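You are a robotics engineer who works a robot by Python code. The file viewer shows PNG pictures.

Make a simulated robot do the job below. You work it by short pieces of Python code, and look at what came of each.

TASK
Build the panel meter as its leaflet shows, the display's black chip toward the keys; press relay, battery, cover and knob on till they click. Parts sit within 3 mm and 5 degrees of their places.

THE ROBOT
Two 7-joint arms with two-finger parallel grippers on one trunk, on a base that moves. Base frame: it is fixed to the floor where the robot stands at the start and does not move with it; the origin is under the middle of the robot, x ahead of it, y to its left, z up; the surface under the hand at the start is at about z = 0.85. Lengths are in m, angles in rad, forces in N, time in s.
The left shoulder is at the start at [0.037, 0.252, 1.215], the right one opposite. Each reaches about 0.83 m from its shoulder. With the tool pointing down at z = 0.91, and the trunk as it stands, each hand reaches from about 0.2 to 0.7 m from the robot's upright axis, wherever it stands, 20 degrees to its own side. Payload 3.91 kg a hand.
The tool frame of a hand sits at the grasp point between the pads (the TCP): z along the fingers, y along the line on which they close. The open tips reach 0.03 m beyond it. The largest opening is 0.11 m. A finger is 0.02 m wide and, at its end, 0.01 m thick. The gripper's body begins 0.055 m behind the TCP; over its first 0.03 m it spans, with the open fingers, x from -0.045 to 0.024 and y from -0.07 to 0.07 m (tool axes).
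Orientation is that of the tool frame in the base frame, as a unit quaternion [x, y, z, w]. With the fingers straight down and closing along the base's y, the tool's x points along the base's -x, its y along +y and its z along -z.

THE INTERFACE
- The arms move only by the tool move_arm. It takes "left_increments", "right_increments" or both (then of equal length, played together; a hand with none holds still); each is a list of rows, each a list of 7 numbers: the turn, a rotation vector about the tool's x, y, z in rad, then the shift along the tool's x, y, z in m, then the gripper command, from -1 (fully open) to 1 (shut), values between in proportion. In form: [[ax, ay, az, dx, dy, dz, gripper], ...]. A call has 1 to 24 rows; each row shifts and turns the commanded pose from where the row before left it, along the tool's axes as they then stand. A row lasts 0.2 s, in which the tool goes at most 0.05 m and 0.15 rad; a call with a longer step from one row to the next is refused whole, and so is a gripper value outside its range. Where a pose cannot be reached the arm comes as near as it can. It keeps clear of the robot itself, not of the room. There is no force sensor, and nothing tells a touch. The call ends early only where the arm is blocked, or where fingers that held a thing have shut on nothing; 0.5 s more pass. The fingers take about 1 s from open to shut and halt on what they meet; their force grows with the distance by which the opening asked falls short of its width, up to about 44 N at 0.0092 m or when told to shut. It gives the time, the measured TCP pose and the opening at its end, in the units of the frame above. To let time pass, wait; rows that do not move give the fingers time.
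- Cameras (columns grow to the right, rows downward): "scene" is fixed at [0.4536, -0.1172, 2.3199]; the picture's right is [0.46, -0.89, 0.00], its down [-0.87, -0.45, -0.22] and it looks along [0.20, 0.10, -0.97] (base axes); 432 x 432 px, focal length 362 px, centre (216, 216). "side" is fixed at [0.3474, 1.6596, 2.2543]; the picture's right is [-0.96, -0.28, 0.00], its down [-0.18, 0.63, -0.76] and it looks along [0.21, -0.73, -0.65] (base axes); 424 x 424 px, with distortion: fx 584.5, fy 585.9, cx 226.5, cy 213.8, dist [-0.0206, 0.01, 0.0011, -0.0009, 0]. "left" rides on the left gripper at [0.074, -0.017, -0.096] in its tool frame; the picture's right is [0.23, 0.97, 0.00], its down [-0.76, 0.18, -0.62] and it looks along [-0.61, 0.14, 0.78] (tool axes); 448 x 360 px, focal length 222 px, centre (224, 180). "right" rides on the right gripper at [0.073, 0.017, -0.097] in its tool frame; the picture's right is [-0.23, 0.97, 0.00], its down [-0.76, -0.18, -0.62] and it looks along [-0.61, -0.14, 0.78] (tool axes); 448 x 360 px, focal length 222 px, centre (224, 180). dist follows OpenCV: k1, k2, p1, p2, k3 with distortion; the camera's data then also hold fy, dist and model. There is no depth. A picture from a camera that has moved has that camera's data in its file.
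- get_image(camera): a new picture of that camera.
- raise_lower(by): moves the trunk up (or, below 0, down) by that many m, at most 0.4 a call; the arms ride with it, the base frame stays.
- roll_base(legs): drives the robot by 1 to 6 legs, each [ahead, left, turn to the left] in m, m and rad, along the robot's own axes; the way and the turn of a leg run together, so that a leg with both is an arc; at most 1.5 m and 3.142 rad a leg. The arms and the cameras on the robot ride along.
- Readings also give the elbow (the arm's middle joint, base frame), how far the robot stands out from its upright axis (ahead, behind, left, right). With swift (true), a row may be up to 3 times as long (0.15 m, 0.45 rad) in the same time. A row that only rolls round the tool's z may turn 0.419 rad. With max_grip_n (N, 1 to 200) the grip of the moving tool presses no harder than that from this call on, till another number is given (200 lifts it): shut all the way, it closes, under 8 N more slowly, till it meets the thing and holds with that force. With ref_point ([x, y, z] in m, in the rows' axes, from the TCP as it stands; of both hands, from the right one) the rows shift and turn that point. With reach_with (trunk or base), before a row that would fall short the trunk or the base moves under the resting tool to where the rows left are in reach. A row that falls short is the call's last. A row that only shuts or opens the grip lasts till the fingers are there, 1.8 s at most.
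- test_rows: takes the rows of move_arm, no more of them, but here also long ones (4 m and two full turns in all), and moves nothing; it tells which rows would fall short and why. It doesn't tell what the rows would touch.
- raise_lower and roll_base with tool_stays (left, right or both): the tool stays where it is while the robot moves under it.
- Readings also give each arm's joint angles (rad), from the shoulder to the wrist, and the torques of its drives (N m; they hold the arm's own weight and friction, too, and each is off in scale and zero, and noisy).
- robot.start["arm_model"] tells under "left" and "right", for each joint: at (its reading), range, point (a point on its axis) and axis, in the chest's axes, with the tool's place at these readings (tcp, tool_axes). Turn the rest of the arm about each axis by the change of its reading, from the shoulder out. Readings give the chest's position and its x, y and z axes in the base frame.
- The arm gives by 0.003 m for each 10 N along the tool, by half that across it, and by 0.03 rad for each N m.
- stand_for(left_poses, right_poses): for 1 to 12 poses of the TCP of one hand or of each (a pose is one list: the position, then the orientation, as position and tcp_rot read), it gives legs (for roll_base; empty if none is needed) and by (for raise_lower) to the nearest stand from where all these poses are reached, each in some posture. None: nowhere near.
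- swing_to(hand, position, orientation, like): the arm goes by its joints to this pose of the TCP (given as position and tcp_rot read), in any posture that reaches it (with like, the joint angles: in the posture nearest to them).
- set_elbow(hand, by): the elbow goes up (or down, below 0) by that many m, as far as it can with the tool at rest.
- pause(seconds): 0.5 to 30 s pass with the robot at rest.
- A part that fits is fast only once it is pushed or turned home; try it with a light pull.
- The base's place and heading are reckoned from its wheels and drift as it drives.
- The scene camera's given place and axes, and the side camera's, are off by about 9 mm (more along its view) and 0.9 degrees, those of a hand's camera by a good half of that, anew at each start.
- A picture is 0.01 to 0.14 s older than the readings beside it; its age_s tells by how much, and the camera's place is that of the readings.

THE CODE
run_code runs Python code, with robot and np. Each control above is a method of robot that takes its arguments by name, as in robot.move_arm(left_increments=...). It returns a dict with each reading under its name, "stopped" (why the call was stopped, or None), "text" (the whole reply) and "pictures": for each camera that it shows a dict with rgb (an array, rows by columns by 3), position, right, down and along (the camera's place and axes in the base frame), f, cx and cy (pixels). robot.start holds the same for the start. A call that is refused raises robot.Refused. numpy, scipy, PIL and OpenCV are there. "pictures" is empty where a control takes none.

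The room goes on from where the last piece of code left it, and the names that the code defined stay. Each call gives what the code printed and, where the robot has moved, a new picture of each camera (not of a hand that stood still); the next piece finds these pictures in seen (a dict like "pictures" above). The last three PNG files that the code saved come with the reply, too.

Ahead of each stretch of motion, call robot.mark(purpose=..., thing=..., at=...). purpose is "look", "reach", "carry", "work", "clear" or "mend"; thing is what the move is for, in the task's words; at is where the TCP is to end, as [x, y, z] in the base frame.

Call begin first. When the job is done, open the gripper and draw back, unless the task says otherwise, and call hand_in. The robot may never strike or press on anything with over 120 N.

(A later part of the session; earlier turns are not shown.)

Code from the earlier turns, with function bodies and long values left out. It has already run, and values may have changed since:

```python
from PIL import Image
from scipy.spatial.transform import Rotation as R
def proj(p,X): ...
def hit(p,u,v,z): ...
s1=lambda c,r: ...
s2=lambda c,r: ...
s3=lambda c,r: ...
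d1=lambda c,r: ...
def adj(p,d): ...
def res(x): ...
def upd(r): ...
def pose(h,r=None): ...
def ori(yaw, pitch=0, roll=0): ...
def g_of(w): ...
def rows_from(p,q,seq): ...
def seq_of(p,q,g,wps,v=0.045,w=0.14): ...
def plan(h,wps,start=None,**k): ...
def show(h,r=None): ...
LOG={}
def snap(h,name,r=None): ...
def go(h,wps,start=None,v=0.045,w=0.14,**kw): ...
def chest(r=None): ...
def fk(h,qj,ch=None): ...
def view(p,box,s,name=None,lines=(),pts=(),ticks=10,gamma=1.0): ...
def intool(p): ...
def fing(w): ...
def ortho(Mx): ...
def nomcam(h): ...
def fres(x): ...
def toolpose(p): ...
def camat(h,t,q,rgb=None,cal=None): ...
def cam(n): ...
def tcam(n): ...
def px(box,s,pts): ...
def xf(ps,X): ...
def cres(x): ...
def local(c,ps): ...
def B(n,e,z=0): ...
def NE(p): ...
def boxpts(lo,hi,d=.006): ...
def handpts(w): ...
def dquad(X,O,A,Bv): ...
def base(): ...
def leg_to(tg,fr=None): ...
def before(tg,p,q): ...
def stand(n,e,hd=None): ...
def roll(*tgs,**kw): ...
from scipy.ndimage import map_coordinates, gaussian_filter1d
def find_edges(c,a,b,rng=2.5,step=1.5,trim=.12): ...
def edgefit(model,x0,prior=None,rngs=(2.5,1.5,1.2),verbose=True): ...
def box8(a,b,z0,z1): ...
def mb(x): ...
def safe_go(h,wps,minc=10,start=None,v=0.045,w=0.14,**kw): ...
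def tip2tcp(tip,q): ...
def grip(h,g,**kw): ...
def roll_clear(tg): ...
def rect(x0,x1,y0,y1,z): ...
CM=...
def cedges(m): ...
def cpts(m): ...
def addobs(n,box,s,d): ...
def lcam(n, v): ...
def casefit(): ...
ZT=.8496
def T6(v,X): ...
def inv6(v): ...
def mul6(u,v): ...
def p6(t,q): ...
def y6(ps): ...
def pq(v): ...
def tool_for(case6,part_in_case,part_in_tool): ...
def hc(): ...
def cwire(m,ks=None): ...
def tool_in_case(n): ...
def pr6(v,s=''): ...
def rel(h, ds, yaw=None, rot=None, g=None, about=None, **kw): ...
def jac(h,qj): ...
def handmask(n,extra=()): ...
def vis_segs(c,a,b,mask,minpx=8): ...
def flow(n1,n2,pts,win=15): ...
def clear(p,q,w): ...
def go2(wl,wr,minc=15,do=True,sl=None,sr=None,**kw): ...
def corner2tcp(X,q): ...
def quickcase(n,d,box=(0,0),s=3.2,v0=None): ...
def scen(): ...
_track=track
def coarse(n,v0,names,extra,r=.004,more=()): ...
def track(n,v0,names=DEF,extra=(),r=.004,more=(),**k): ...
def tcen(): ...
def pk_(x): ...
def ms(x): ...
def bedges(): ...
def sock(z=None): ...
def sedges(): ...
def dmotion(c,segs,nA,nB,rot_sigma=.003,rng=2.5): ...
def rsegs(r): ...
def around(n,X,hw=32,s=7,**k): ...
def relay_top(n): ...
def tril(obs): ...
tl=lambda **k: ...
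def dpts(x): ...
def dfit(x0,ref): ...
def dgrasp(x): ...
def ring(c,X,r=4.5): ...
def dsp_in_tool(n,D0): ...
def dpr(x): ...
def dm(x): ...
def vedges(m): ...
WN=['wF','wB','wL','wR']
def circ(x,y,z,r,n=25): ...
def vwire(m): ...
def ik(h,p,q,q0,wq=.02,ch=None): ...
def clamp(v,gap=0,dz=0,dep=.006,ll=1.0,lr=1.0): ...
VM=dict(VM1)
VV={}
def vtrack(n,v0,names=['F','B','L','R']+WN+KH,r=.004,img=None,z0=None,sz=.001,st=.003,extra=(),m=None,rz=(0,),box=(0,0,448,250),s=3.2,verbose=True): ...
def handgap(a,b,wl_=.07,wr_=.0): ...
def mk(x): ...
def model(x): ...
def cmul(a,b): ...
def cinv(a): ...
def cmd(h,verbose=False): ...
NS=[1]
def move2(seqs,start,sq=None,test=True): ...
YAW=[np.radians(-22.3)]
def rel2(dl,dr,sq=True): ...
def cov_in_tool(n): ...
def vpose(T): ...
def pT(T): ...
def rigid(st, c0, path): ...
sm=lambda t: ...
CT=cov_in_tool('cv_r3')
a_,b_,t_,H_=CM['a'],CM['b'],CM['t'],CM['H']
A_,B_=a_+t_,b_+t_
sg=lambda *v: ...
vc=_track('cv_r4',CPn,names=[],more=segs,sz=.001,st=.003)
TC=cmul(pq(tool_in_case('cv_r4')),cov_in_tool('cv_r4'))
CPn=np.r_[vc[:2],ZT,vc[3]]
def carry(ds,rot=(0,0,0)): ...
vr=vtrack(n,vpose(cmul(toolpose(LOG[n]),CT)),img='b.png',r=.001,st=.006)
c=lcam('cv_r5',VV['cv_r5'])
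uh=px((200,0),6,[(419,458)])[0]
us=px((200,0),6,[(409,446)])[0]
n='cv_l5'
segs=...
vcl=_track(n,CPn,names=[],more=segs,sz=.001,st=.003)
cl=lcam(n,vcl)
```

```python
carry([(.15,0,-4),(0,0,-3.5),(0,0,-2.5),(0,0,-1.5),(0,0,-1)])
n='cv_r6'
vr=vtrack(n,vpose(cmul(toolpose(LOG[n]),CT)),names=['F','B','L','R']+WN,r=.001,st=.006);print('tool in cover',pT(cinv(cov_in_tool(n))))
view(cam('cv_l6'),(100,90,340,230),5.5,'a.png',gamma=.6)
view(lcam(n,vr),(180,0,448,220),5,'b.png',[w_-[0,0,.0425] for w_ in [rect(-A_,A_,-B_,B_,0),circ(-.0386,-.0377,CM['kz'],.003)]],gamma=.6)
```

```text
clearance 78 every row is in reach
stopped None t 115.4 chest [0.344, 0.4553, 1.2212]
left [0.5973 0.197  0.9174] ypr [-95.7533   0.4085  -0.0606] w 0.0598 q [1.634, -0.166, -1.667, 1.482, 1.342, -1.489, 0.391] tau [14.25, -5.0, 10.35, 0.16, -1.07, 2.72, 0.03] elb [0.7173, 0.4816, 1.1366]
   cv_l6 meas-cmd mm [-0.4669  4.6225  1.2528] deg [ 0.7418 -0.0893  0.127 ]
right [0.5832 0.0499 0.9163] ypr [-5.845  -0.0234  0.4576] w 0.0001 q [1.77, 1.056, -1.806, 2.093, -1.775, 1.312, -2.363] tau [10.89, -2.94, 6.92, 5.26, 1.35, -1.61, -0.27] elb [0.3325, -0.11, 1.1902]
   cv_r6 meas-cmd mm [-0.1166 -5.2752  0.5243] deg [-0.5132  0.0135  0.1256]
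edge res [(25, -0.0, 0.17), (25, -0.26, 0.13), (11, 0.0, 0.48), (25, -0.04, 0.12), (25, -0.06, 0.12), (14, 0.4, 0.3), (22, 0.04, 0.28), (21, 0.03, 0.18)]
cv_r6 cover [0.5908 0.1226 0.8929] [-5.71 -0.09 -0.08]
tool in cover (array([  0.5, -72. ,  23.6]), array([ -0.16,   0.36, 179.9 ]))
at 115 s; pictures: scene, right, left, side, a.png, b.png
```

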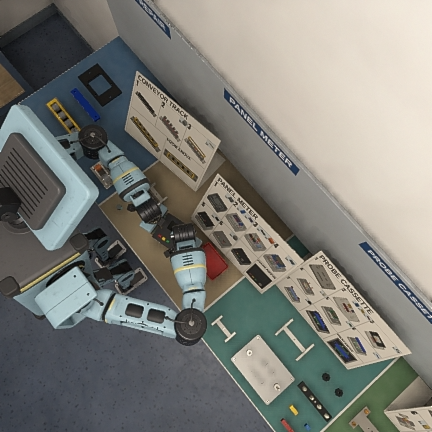

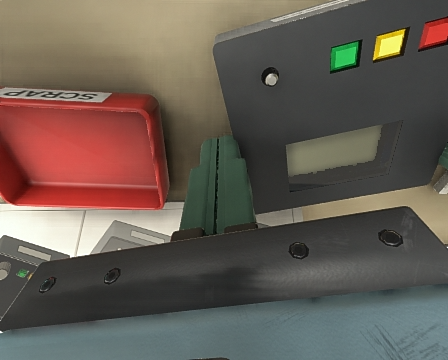

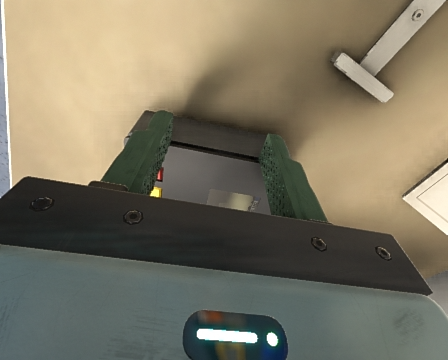

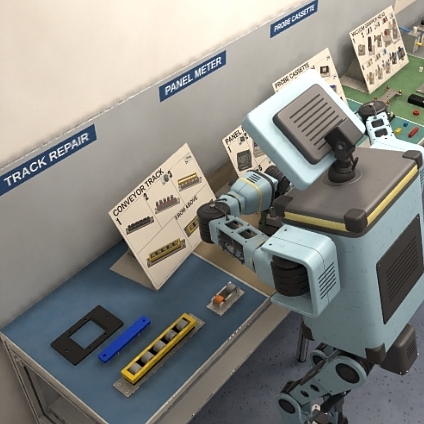

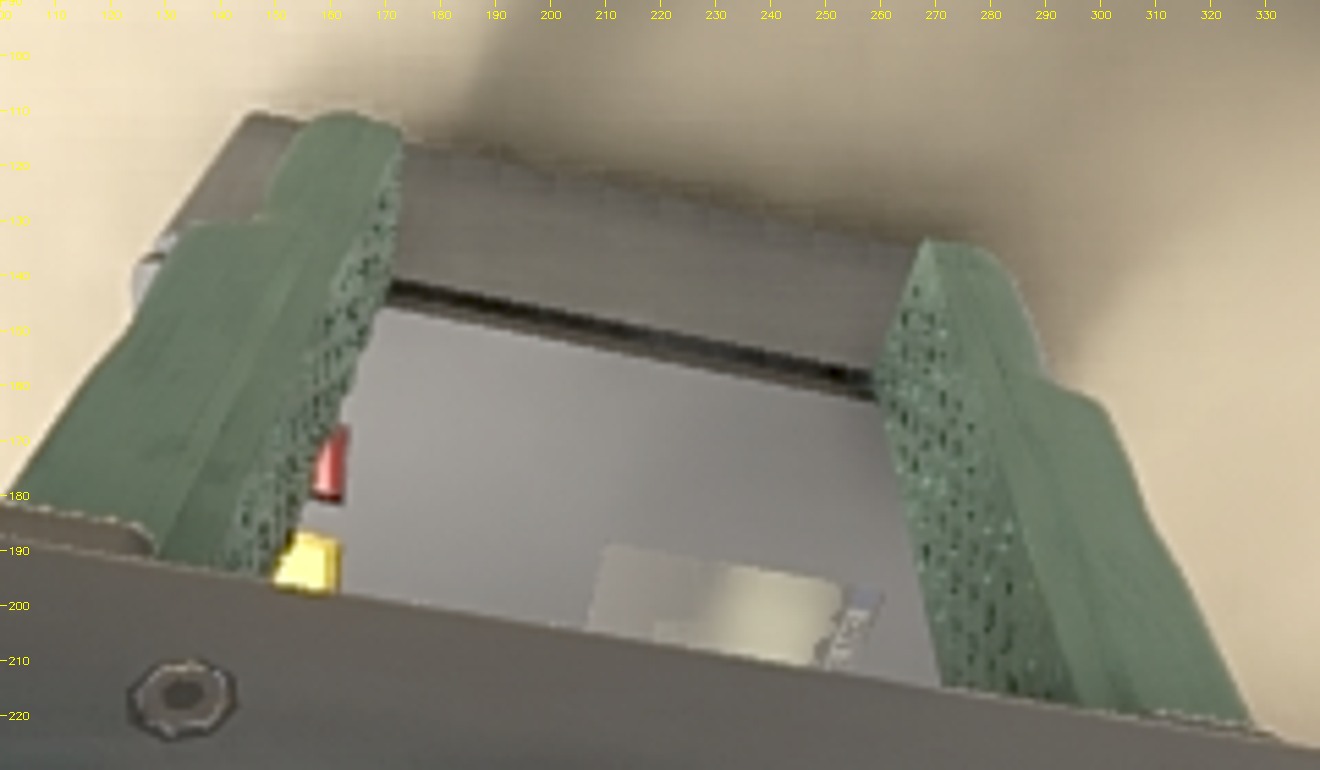

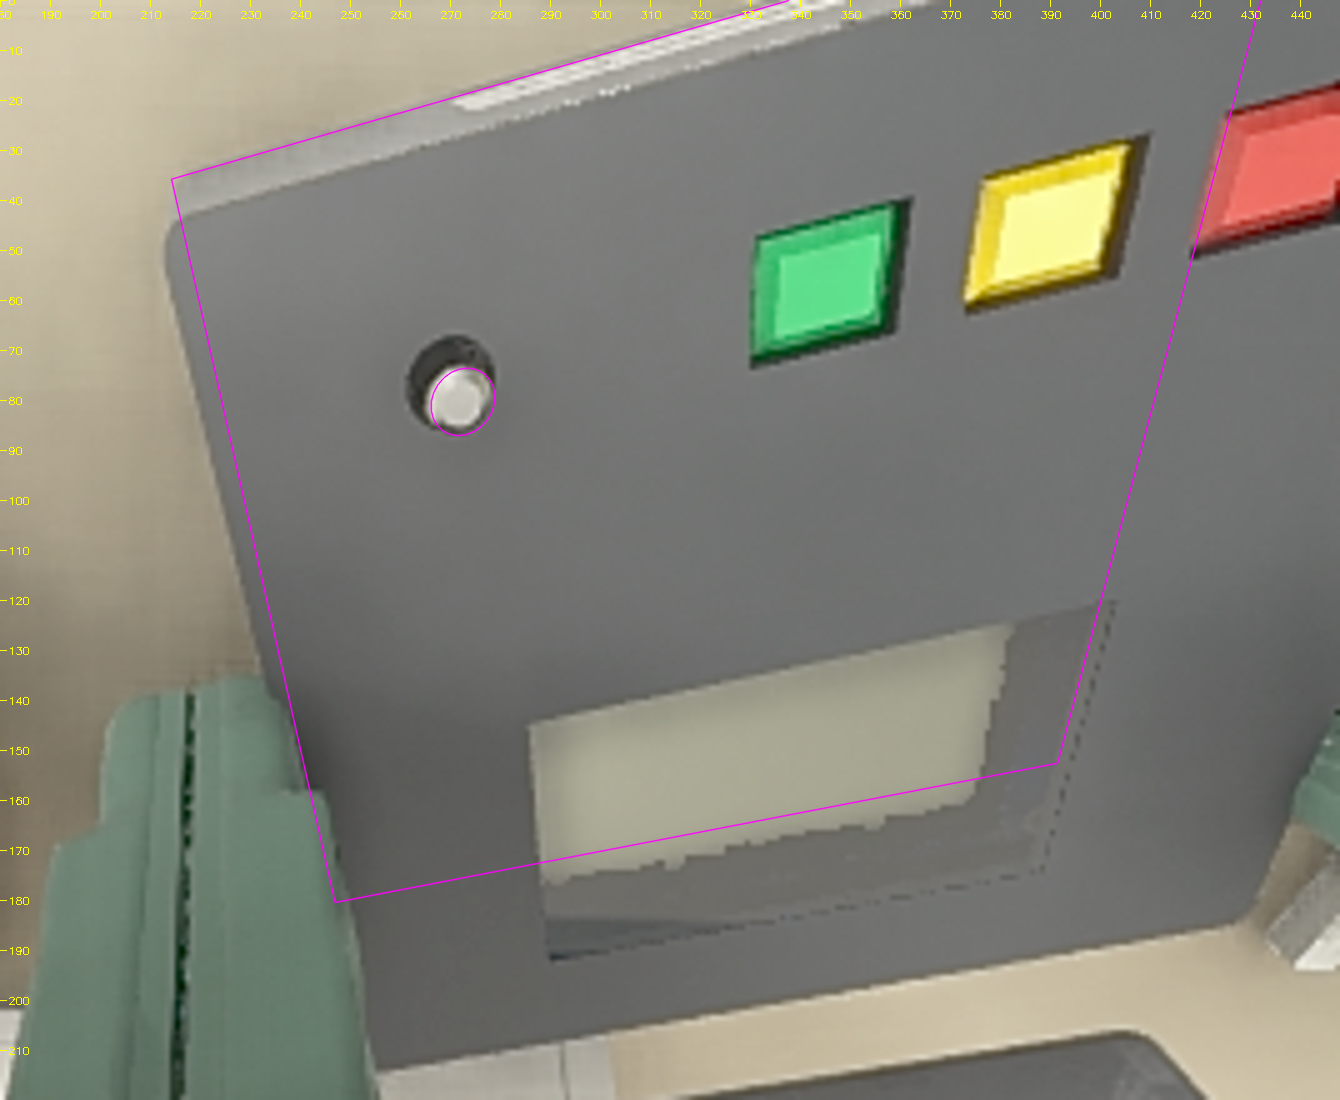

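```python
def tips2(dl,dr,lean=None,sq=None):
    # successive shifts (mm, case axes) of the tip centres; lean: per-row extra outward lean in deg
    Q=R.from_euler('z',YAW[0]);st={h:cmd(h) for h in('left','right')};seqs={}
    for h,d,s in(('left',dl,-1),('right',dr,1)):
        p,q=st[h];tip=p+q.apply([0,0,.03]);ls=np.cumsum(lean if lean is not None else np.zeros(len(d)));seqs[h]=[]
        for c,l in zip(np.cumsum(np.array(d,float),0),ls):
            q2=R.from_rotvec(Q.apply([s*np.radians(l),0,0]))*q;seqs[h].append((tip2tcp(tip+Q.apply(c/1000),q2),q2))
    print('hand gap',[handgap(a,b,.06) for a,b in zip(seqs['left'],seqs['right'])])
    assert min(handgap(a,b,.06) for a,b in zip(seqs['left'],seqs['right']))>15
    move2(seqs,st,None if sq is None else Q.apply(sq))
    for h in('left','right'):
        c=cmd(h);m=toolpose(LOG['cv_%s%d'%(h[0],NS[0])]);print(h,'tip cmd',Q.inv().apply(c[0]+c[1].apply([0,0,.03])-CPn[:3])*1000,'meas',Q.inv().apply(m[0]+m[1].apply([0,0,.03])-CPn[:3])*1000,'axis',Q.inv().apply(c[1].apply([0,0,1])))
Q=R.from_euler('z',YAW[0])
for h in('left','right'):
    c=cmd(h);print(h,'tip cmd',Q.inv().apply(c[0]+c[1].apply([0,0,.03])-CPn[:3])*1000)
robot.mark(purpose='work',thing='cover',at=[float(a) for a in xf(CPn,[0,.066,.07])])
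d=np.array([(0,3,0.5),(0,4,0.5),(0,1.5,5),(0,-1,6.5),(0,-6,.5),(0,-4.5,-1)])
tips2(d,d*[1,-1,1],lean=[0,0,1,1,1,.5])
view(cam('cv_l7'),(100,90,340,230),5.5,'a.png',gamma=.6)
view(cam('cv_r7'),(170,0,448,220),5,'b.png',gamma=.6)
```

```text
left tip cmd [ 0.5825 68.2908 35.8223]
right tip cmd [  0.8816 -67.5524  36.2447]
hand gap [31, 38, 45, 46, 38, 31]
clearance 77 every row is in reach
stopped None t 117.0 chest [0.3443, 0.4548, 1.221]
left [0.5964 0.1914 0.9276] ypr [-96.2472   4.4644   0.0001] w 0.0596 q [1.639, -0.138, -1.642, 1.539, 1.311, -1.454, 0.407] tau [15.1, -1.23, 9.11, 1.36, -0.29, 0.38, 0.16] elb [0.7242, 0.4874, 1.1407]
   cv_l7 meas-cmd mm [-0.168   0.242   0.3039] deg [ 0.1607 -0.2425 -0.2944]
right [0.583  0.0564 0.9283] ypr [-5.7361  0.0053  4.476 ] w 0.001 q [1.773, 1.08, -1.772, 2.093, -1.698, 1.293, -2.412] tau [12.82, 0.84, 6.53, 2.13, 0.0, -0.07, -0.2] elb [0.3279, -0.1128, 1.1932]
   cv_r7 meas-cmd mm [-0.6661 -0.4749  0.2324] deg [ 0.0039 -0.0514  0.2583]
left tip cmd [ 0.4808 65.5059 47.8274] meas [ 0.4272 65.832  48.1245] axis [-0.0032 -0.0807 -0.9967]
right tip cmd [  0.8005 -64.838   48.3043] meas [  0.1508 -65.3108  48.5369] axis [ 0.0006  0.0774 -0.997 ]
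at 117 s; pictures: scene, right, left, side, a.png, b.png
```

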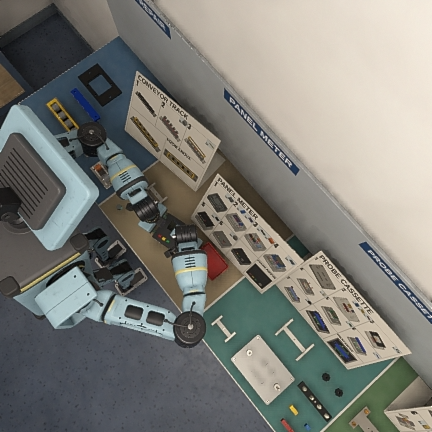

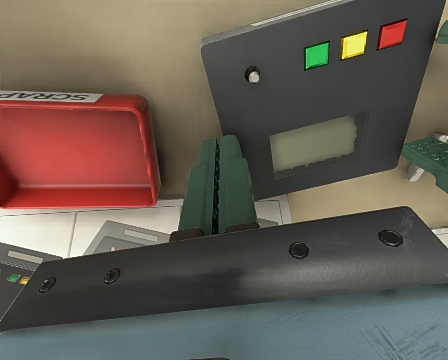

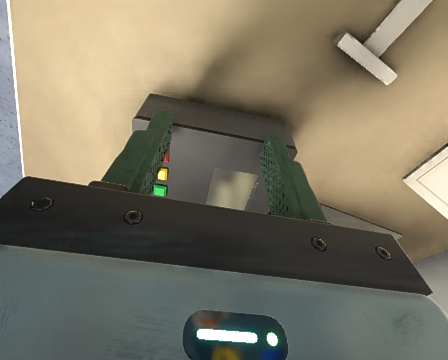

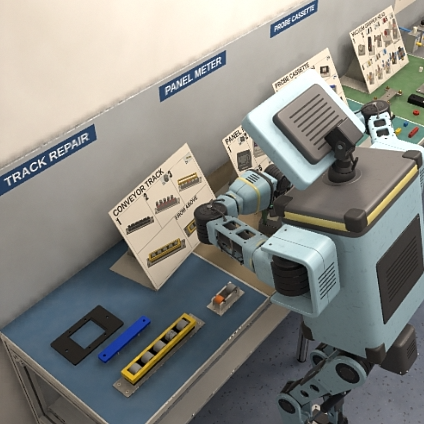

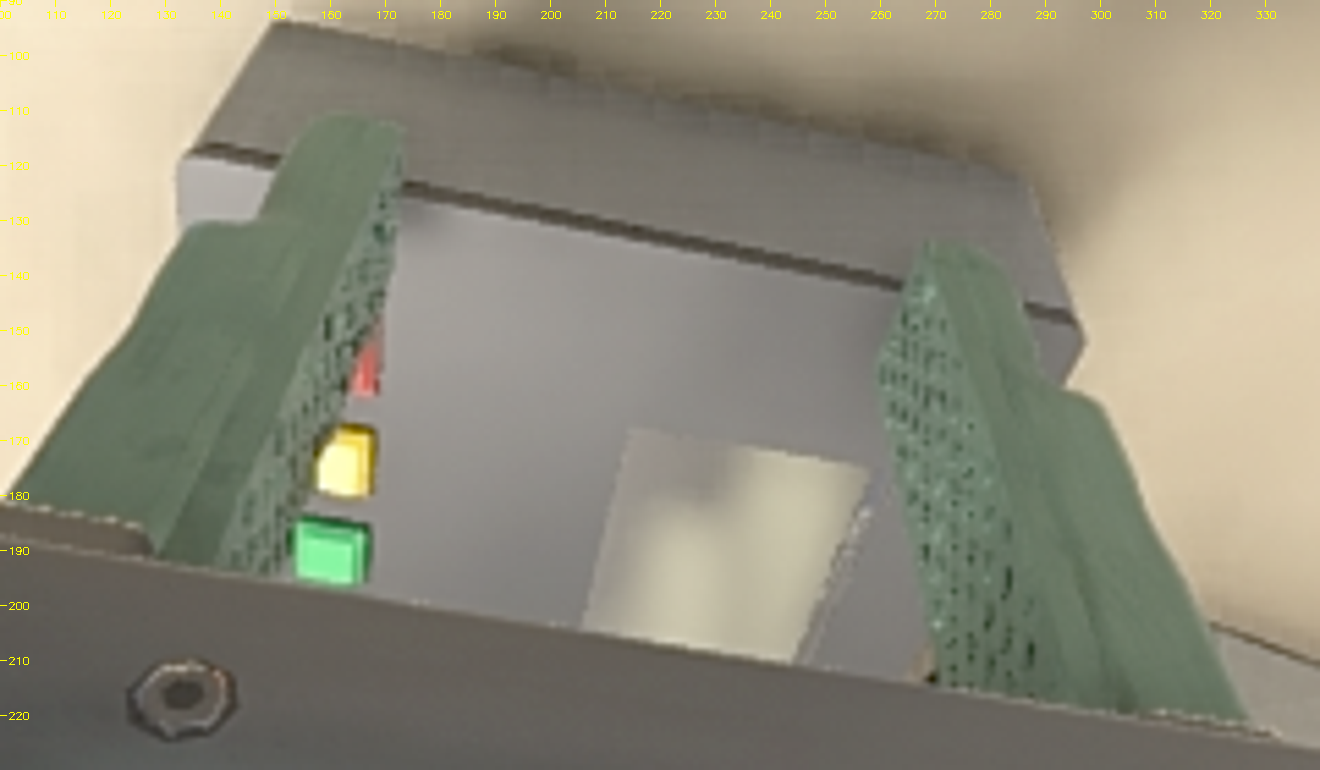

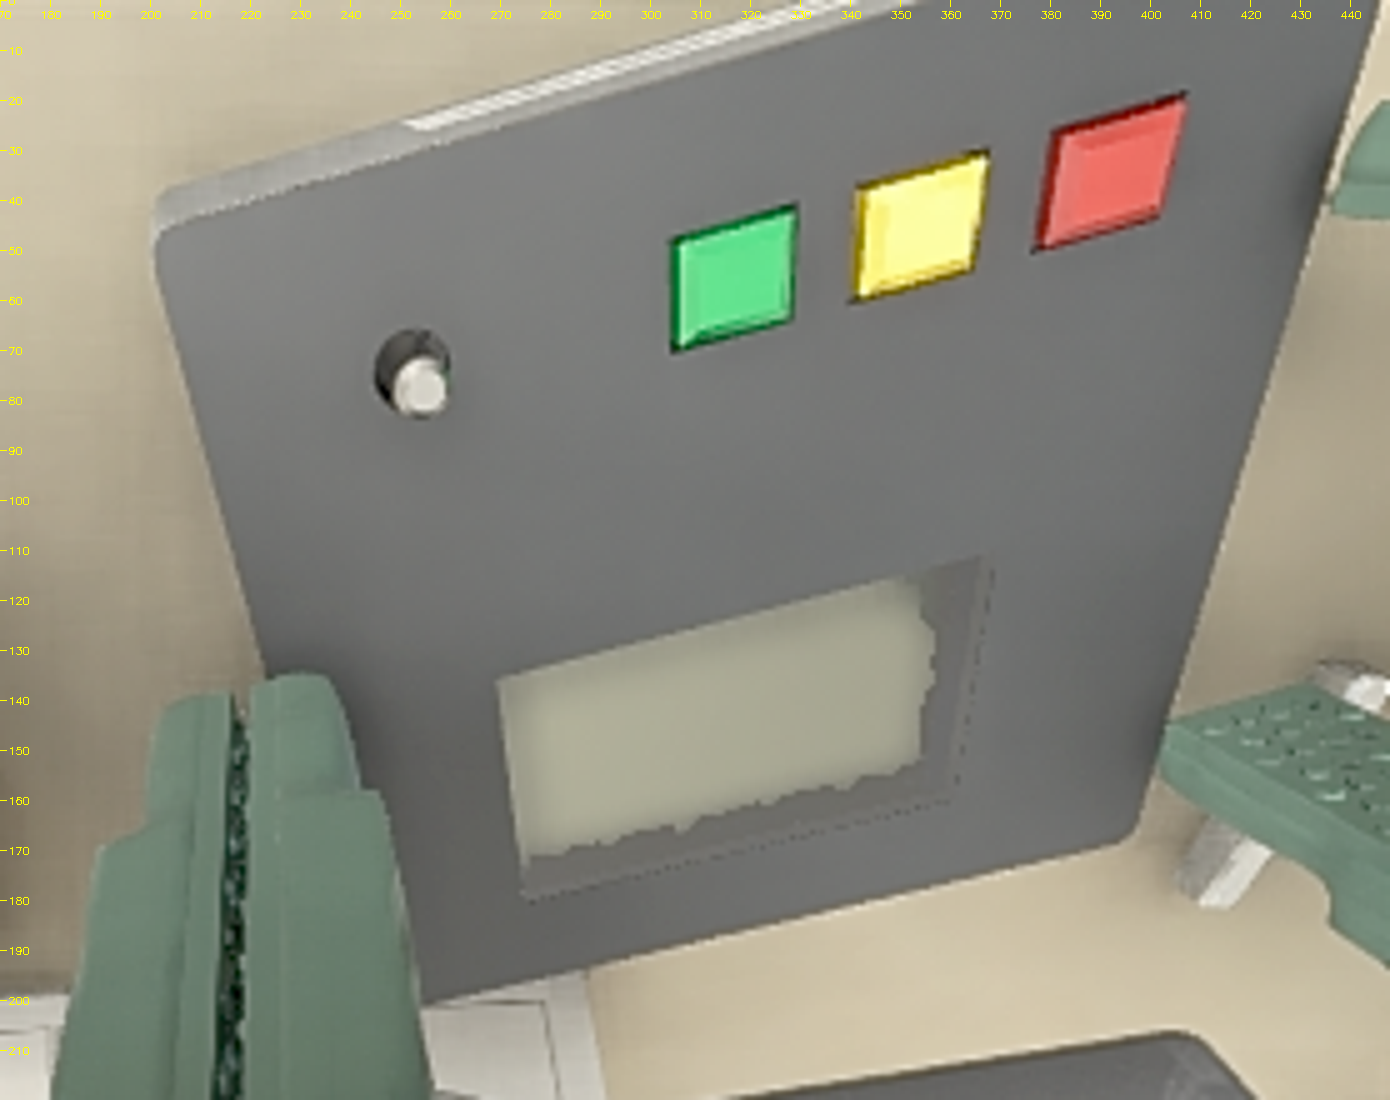

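```python
def sideprof(n,name=None):
    # left camera: rectified view of the case's left wall, and brightness profile over height
    c=local(cam(n),CPn);zs=np.arange(-.006,.052,.0001);out=[]
    for xs in(np.linspace(-.022,-.008,15),np.linspace(.008,.022,15)):
        X=np.array([[x,B_,z] for z in zs for x in xs]);uv=proj(c,X)-.5
        pr=np.stack([map_coordinates(c['rgb'][...,j].astype(float),[uv[:,1],uv[:,0]],order=3).reshape(len(zs),-1).mean(1) for j in range(3)],1).mean(1)
        g=gaussian_filter1d(pr,3,order=1);z0=zs[np.argmin(np.where(zs<.006,g,9))];zt=zs[np.argmax(np.where(zs>.03,g,-9))];zr=zs[np.argmin(np.where((zs>.03)&(zs<zt),g,9))]
        out.append(np.round([z0*1000,(zr-z0)*1000,(zt-z0)*1000,(zt-zr)*1000],1))
    print(n,'foot, rim, top, band',out)
for n in('cv_l6','cv_l7'): sideprof(n)
vr=vtrack('cv_r7',np.r_[CPn[:2],ZT+.041,CPn[3]],names=['F','B','L','R','wF','wR'],r=.002,st=.004);print('tool in cover',pT(cinv(cov_in_tool('cv_r7'))))
d=np.array([(0,-1.5,-4),(0,0,-3),(0,0,-2.5),(0,0,-2.5),(0,0,-2),(0,0,0)])
tips2(d,d*[1,-1,1.03],sq=[0,0,1])
sideprof('cv_l8')
view(cam('cv_l8'),(100,90,340,230),5.5,'a.png',gamma=.6)
view(cam('cv_r8'),(170,0,448,220),5,'b.png',gamma=.6)
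```

```text
cv_l6 foot, rim, top, band [array([-5.4, 40. , 46.8,  6.8]), array([-5.5, 40.1, 47.4,  7.3])]
cv_l7 foot, rim, top, band [array([-4.9, 40.6, 44.3,  3.7]), array([-4.5, 40.2, 43.9,  3.7])]
edge res [(25, 0.02, 0.14), (25, -0.1, 0.14), (25, -0.07, 0.11), (25, -0.05, 0.1), (23, 0.04, 0.09), (20, 0.12, 0.13)]
cv_r7 cover [0.5913 0.1238 0.8903] [-5.47 -0.12 -0.24]
tool in cover (array([ -0.5, -67.6,  38. ]), array([ -0.23,   4.35, 179.7 ]))
hand gap [28, 28, 28, 28, 28, 28]
clearance 78 every row is in reach
stopped None t 118.3 chest [0.3438, 0.4561, 1.2209]
left [0.596  0.1909 0.9207] ypr [-96.0774   4.9413   0.1813] w 0.0596 q [1.621, -0.141, -1.653, 1.522, 1.293, -1.438, 0.398] tau [9.83, -1.28, 4.45, 0.68, -0.01, 0.68, 0.14] elb [0.7197, 0.4868, 1.1313]
   cv_l8 meas-cmd mm [-1.1596  0.975   6.2787] deg [-0.19   -0.304  -0.1695]
right [0.5848 0.0571 0.9193] ypr [-5.7316  0.12    4.4817] w 0.001 q [1.751, 1.07, -1.777, 2.079, -1.716, 1.276, -2.412] tau [5.63, -1.35, 3.26, 0.96, -0.51, -0.52, -0.16] elb [0.3287, -0.1124, 1.1857]
   cv_r8 meas-cmd mm [ 0.0481 -0.7258  5.8295] deg [ 0.0596 -0.1158  0.284 ]
left tip cmd [ 0.2523 64.3774 33.8458] meas [-0.756  65.2533 40.1328] axis [-0.0027 -0.0811 -0.9967]
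right tip cmd [  0.8634 -63.6094  33.8767] meas [  0.9604 -64.3038  39.7087] axis [ 0.0008  0.0774 -0.997 ]
cv_l8 foot, rim, top, band [array([-5.3, 40.5, 43.2,  2.7]), array([-5.4, 40.6, 43.2,  2.6])]
at 118 s; pictures: scene, right, left, side, a.png, b.png
```

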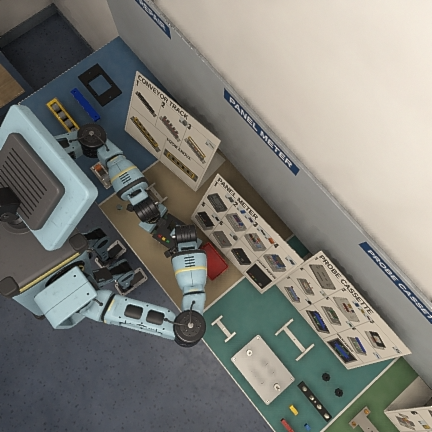

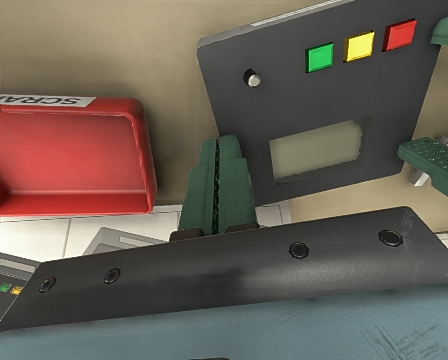

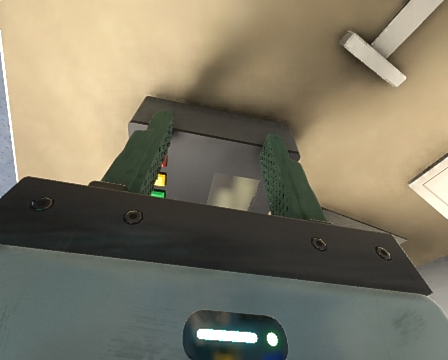

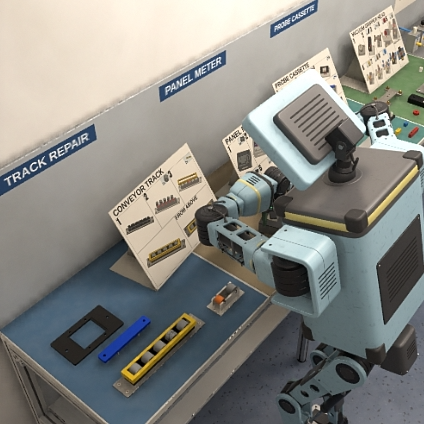

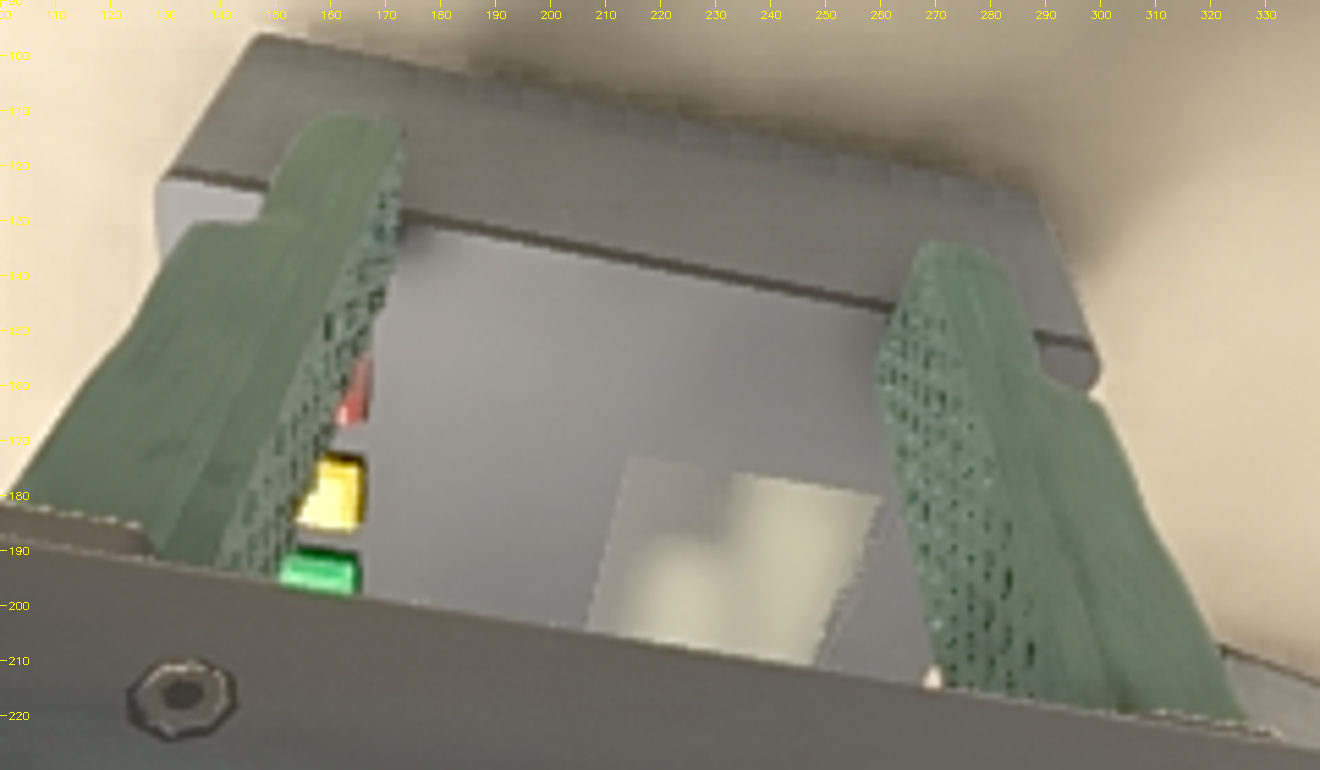

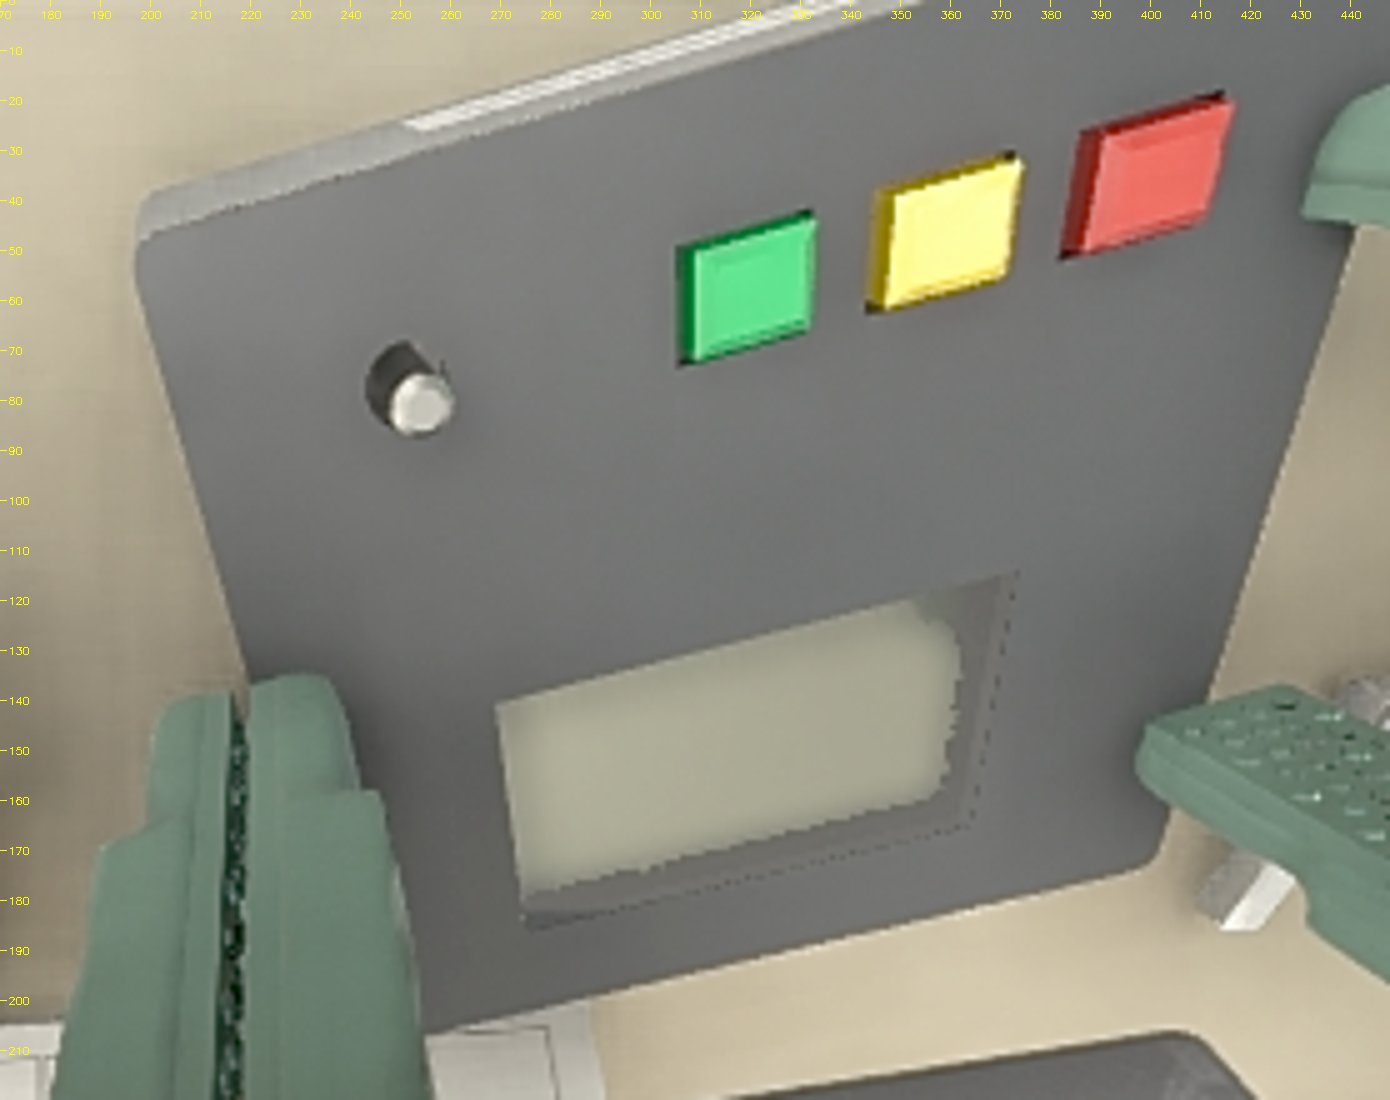

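```python
vr=vtrack('cv_r8',np.r_[CPn[:2],ZT+.040,CPn[3]],names=['F','B','R','wF','wR'],r=.002,st=.004);print('tool in cover',pT(cinv(cov_in_tool('cv_r8'))))
robot.mark(purpose='work',thing='cover',at=[float(a) for a in xf(CPn,[0,.074,.069])])
dl=np.array([(0,0,5),(0,.5,4),(0,9,0),(0,0,-4.9),(0,-2.5,0),(0,-2.2,0)])
dr=np.array([(0,0,5),(0,-.5,4),(0,-10,0),(0,0,-7.5),(0,2.5,0),(0,2.4,0)])
tips2(dl,dr,sq=[0,1,0])
sideprof('cv_l9')
view(cam('cv_l9'),(100,90,340,230),5.5,'a.png',gamma=.6)
view(cam('cv_r9'),(170,0,448,220),5,'b.png',gamma=.6)
```

```text
edge res [(25, -0.02, 0.17), (25, -0.07, 0.1), (25, -0.03, 0.09), (23, 0.07, 0.08), (20, 0.03, 0.11)]
cv_r8 cover [0.5912 0.1233 0.8888] [-5.45  0.06 -0.2 ]
tool in cover (array([  0.1, -65.9,  30.6]), array([ -0.21,   4.57, 179.68]))
hand gap [29, 30, 49, 49, 44, 40]
clearance 76 every row is in reach
stopped None t 119.9 chest [0.3463, 0.4534, 1.2204]
left [0.5976 0.1988 0.9177] ypr [-95.919    3.9714   0.1242] w 0.0596 q [1.621, -0.122, -1.655, 1.55, 1.293, -1.454, 0.412] tau [15.44, -4.13, 10.91, 0.71, -0.79, 1.74, -0.03] elb [0.7247, 0.4918, 1.1303]
   cv_l9 meas-cmd mm [ 0.4768  4.1467 -0.1691] deg [ 0.7587 -0.2438  0.0875]
right [0.5839 0.05   0.9136] ypr [-5.7351  0.034   3.9041] w 0.0001 q [1.742, 1.08, -1.775, 2.068, -1.728, 1.278, -2.428] tau [13.08, -3.06, 7.73, 4.1, 0.92, -1.12, -0.14] elb [0.3266, -0.1152, 1.1867]
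   cv_r9 meas-cmd mm [-0.104  -2.9804 -1.4974] deg [-0.4607  0.0719  0.2035]
left tip cmd [ 0.3527 69.1622 37.8954] meas [ 0.9603 73.7051 37.6966] axis [-0.0022 -0.0812 -0.9967]
right tip cmd [  0.873  -69.1925  35.1059] meas [  0.7235 -72.4135  33.5907] axis [ 0.0008  0.078  -0.997 ]
cv_l9 foot, rim, top, band [array([-4. , 38. , 40.7,  2.7]), array([-3.6, 37.9, 40.6,  2.7])]
at 120 s; pictures: scene, right, left, side, a.png, b.png
```

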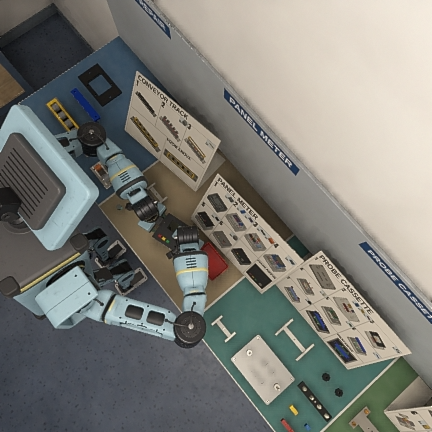

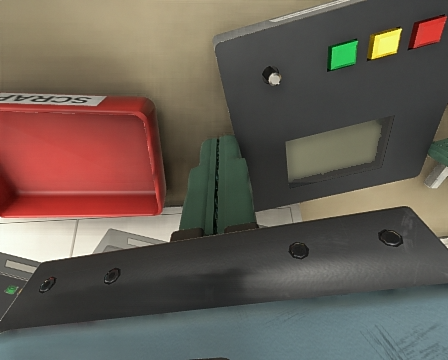

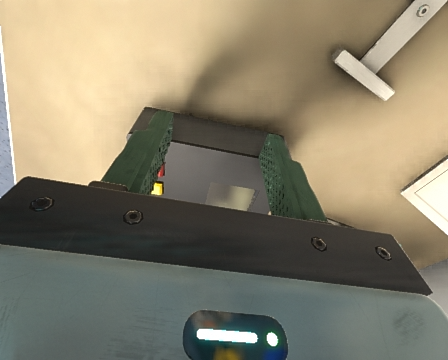

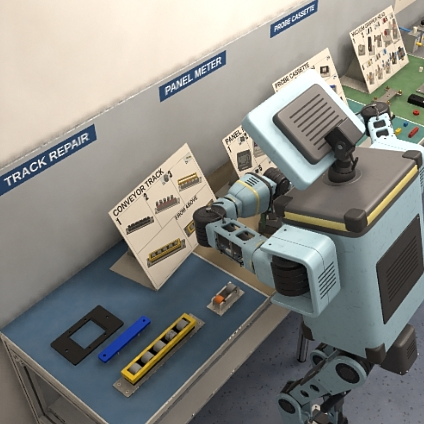

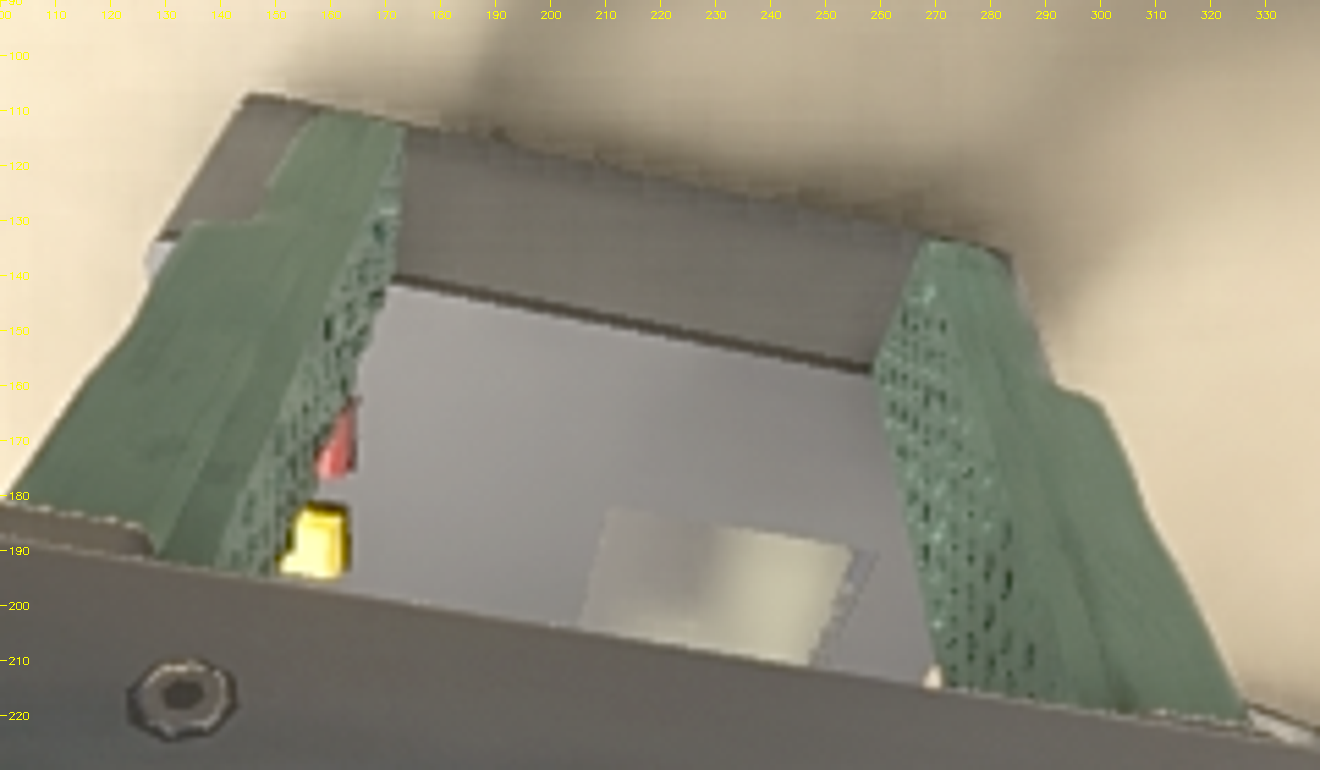

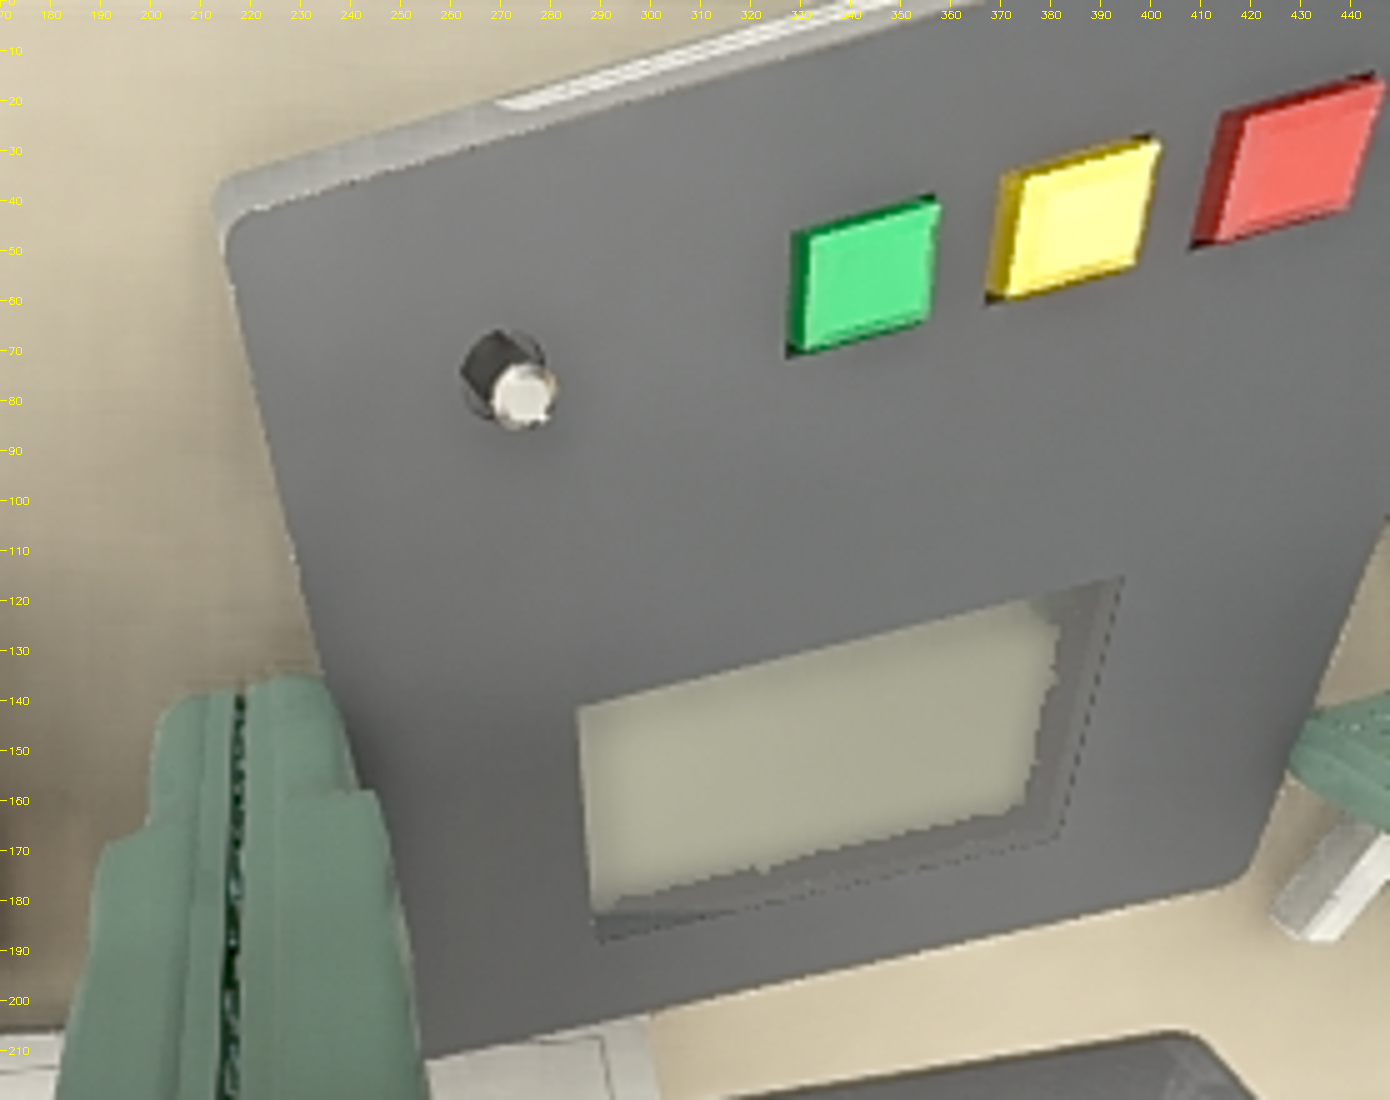

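```python
tips2([(0,0,1.5),(0,0,1.5)],[(0,0,0),(0,0,0)],sq=[0,1,0])
sideprof('cv_l10')
Image.fromarray(np.vstack([view(cam(n),(100,90,340,200),5.5,None,gamma=.6) for n in('cv_l9','cv_l10')])).save('a.png')
Image.fromarray(np.vstack([view(cam(n),(200,0,448,100),5.5,None,gamma=.6) for n in('cv_r9','cv_r10')])).save('b.png')
```

```text
hand gap [40, 40]
clearance 77 every row is in reach
stopped None t 120.8 chest [0.3463, 0.453, 1.2204]
left [0.5967 0.1949 0.9216] ypr [-96.2443   4.3792   0.0766] w 0.0596 q [1.625, -0.127, -1.648, 1.548, 1.293, -1.452, 0.41] tau [14.52, -1.18, 9.43, 1.46, -0.29, 0.37, 0.09] elb [0.7237, 0.4911, 1.1326]
   cv_l10 meas-cmd mm [0.0137 0.0136 0.5616] deg [ 0.2763 -0.2081 -0.2672]
right [0.5854 0.0528 0.9146] ypr [-5.7358  0.011   4.3617] w 0.0008 q [1.742, 1.079, -1.773, 2.072, -1.724, 1.276, -2.426] tau [12.97, 0.12, 7.56, 2.15, 0.33, -0.42, -0.23] elb [0.3262, -0.115, 1.1823]
   cv_r10 meas-cmd mm [0.8513 0.1923 0.1643] deg [-0.0939 -0.0018  0.241 ]
left tip cmd [ 0.3345 69.176  40.9768] meas [ 0.4458 69.3339 41.5269] axis [-0.002  -0.0815 -0.9967]
right tip cmd [  1.0053 -69.2108  35.1308] meas [  1.8478 -69.0675  35.2913] axis [ 0.0008  0.0779 -0.997 ]
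cv_l10 foot, rim, top, band [array([-6. , 37.7, 40.4,  2.7]), array([-6. , 37.7, 40.4,  2.7])]
at 121 s; pictures: scene, left, side, a.png, b.png
```

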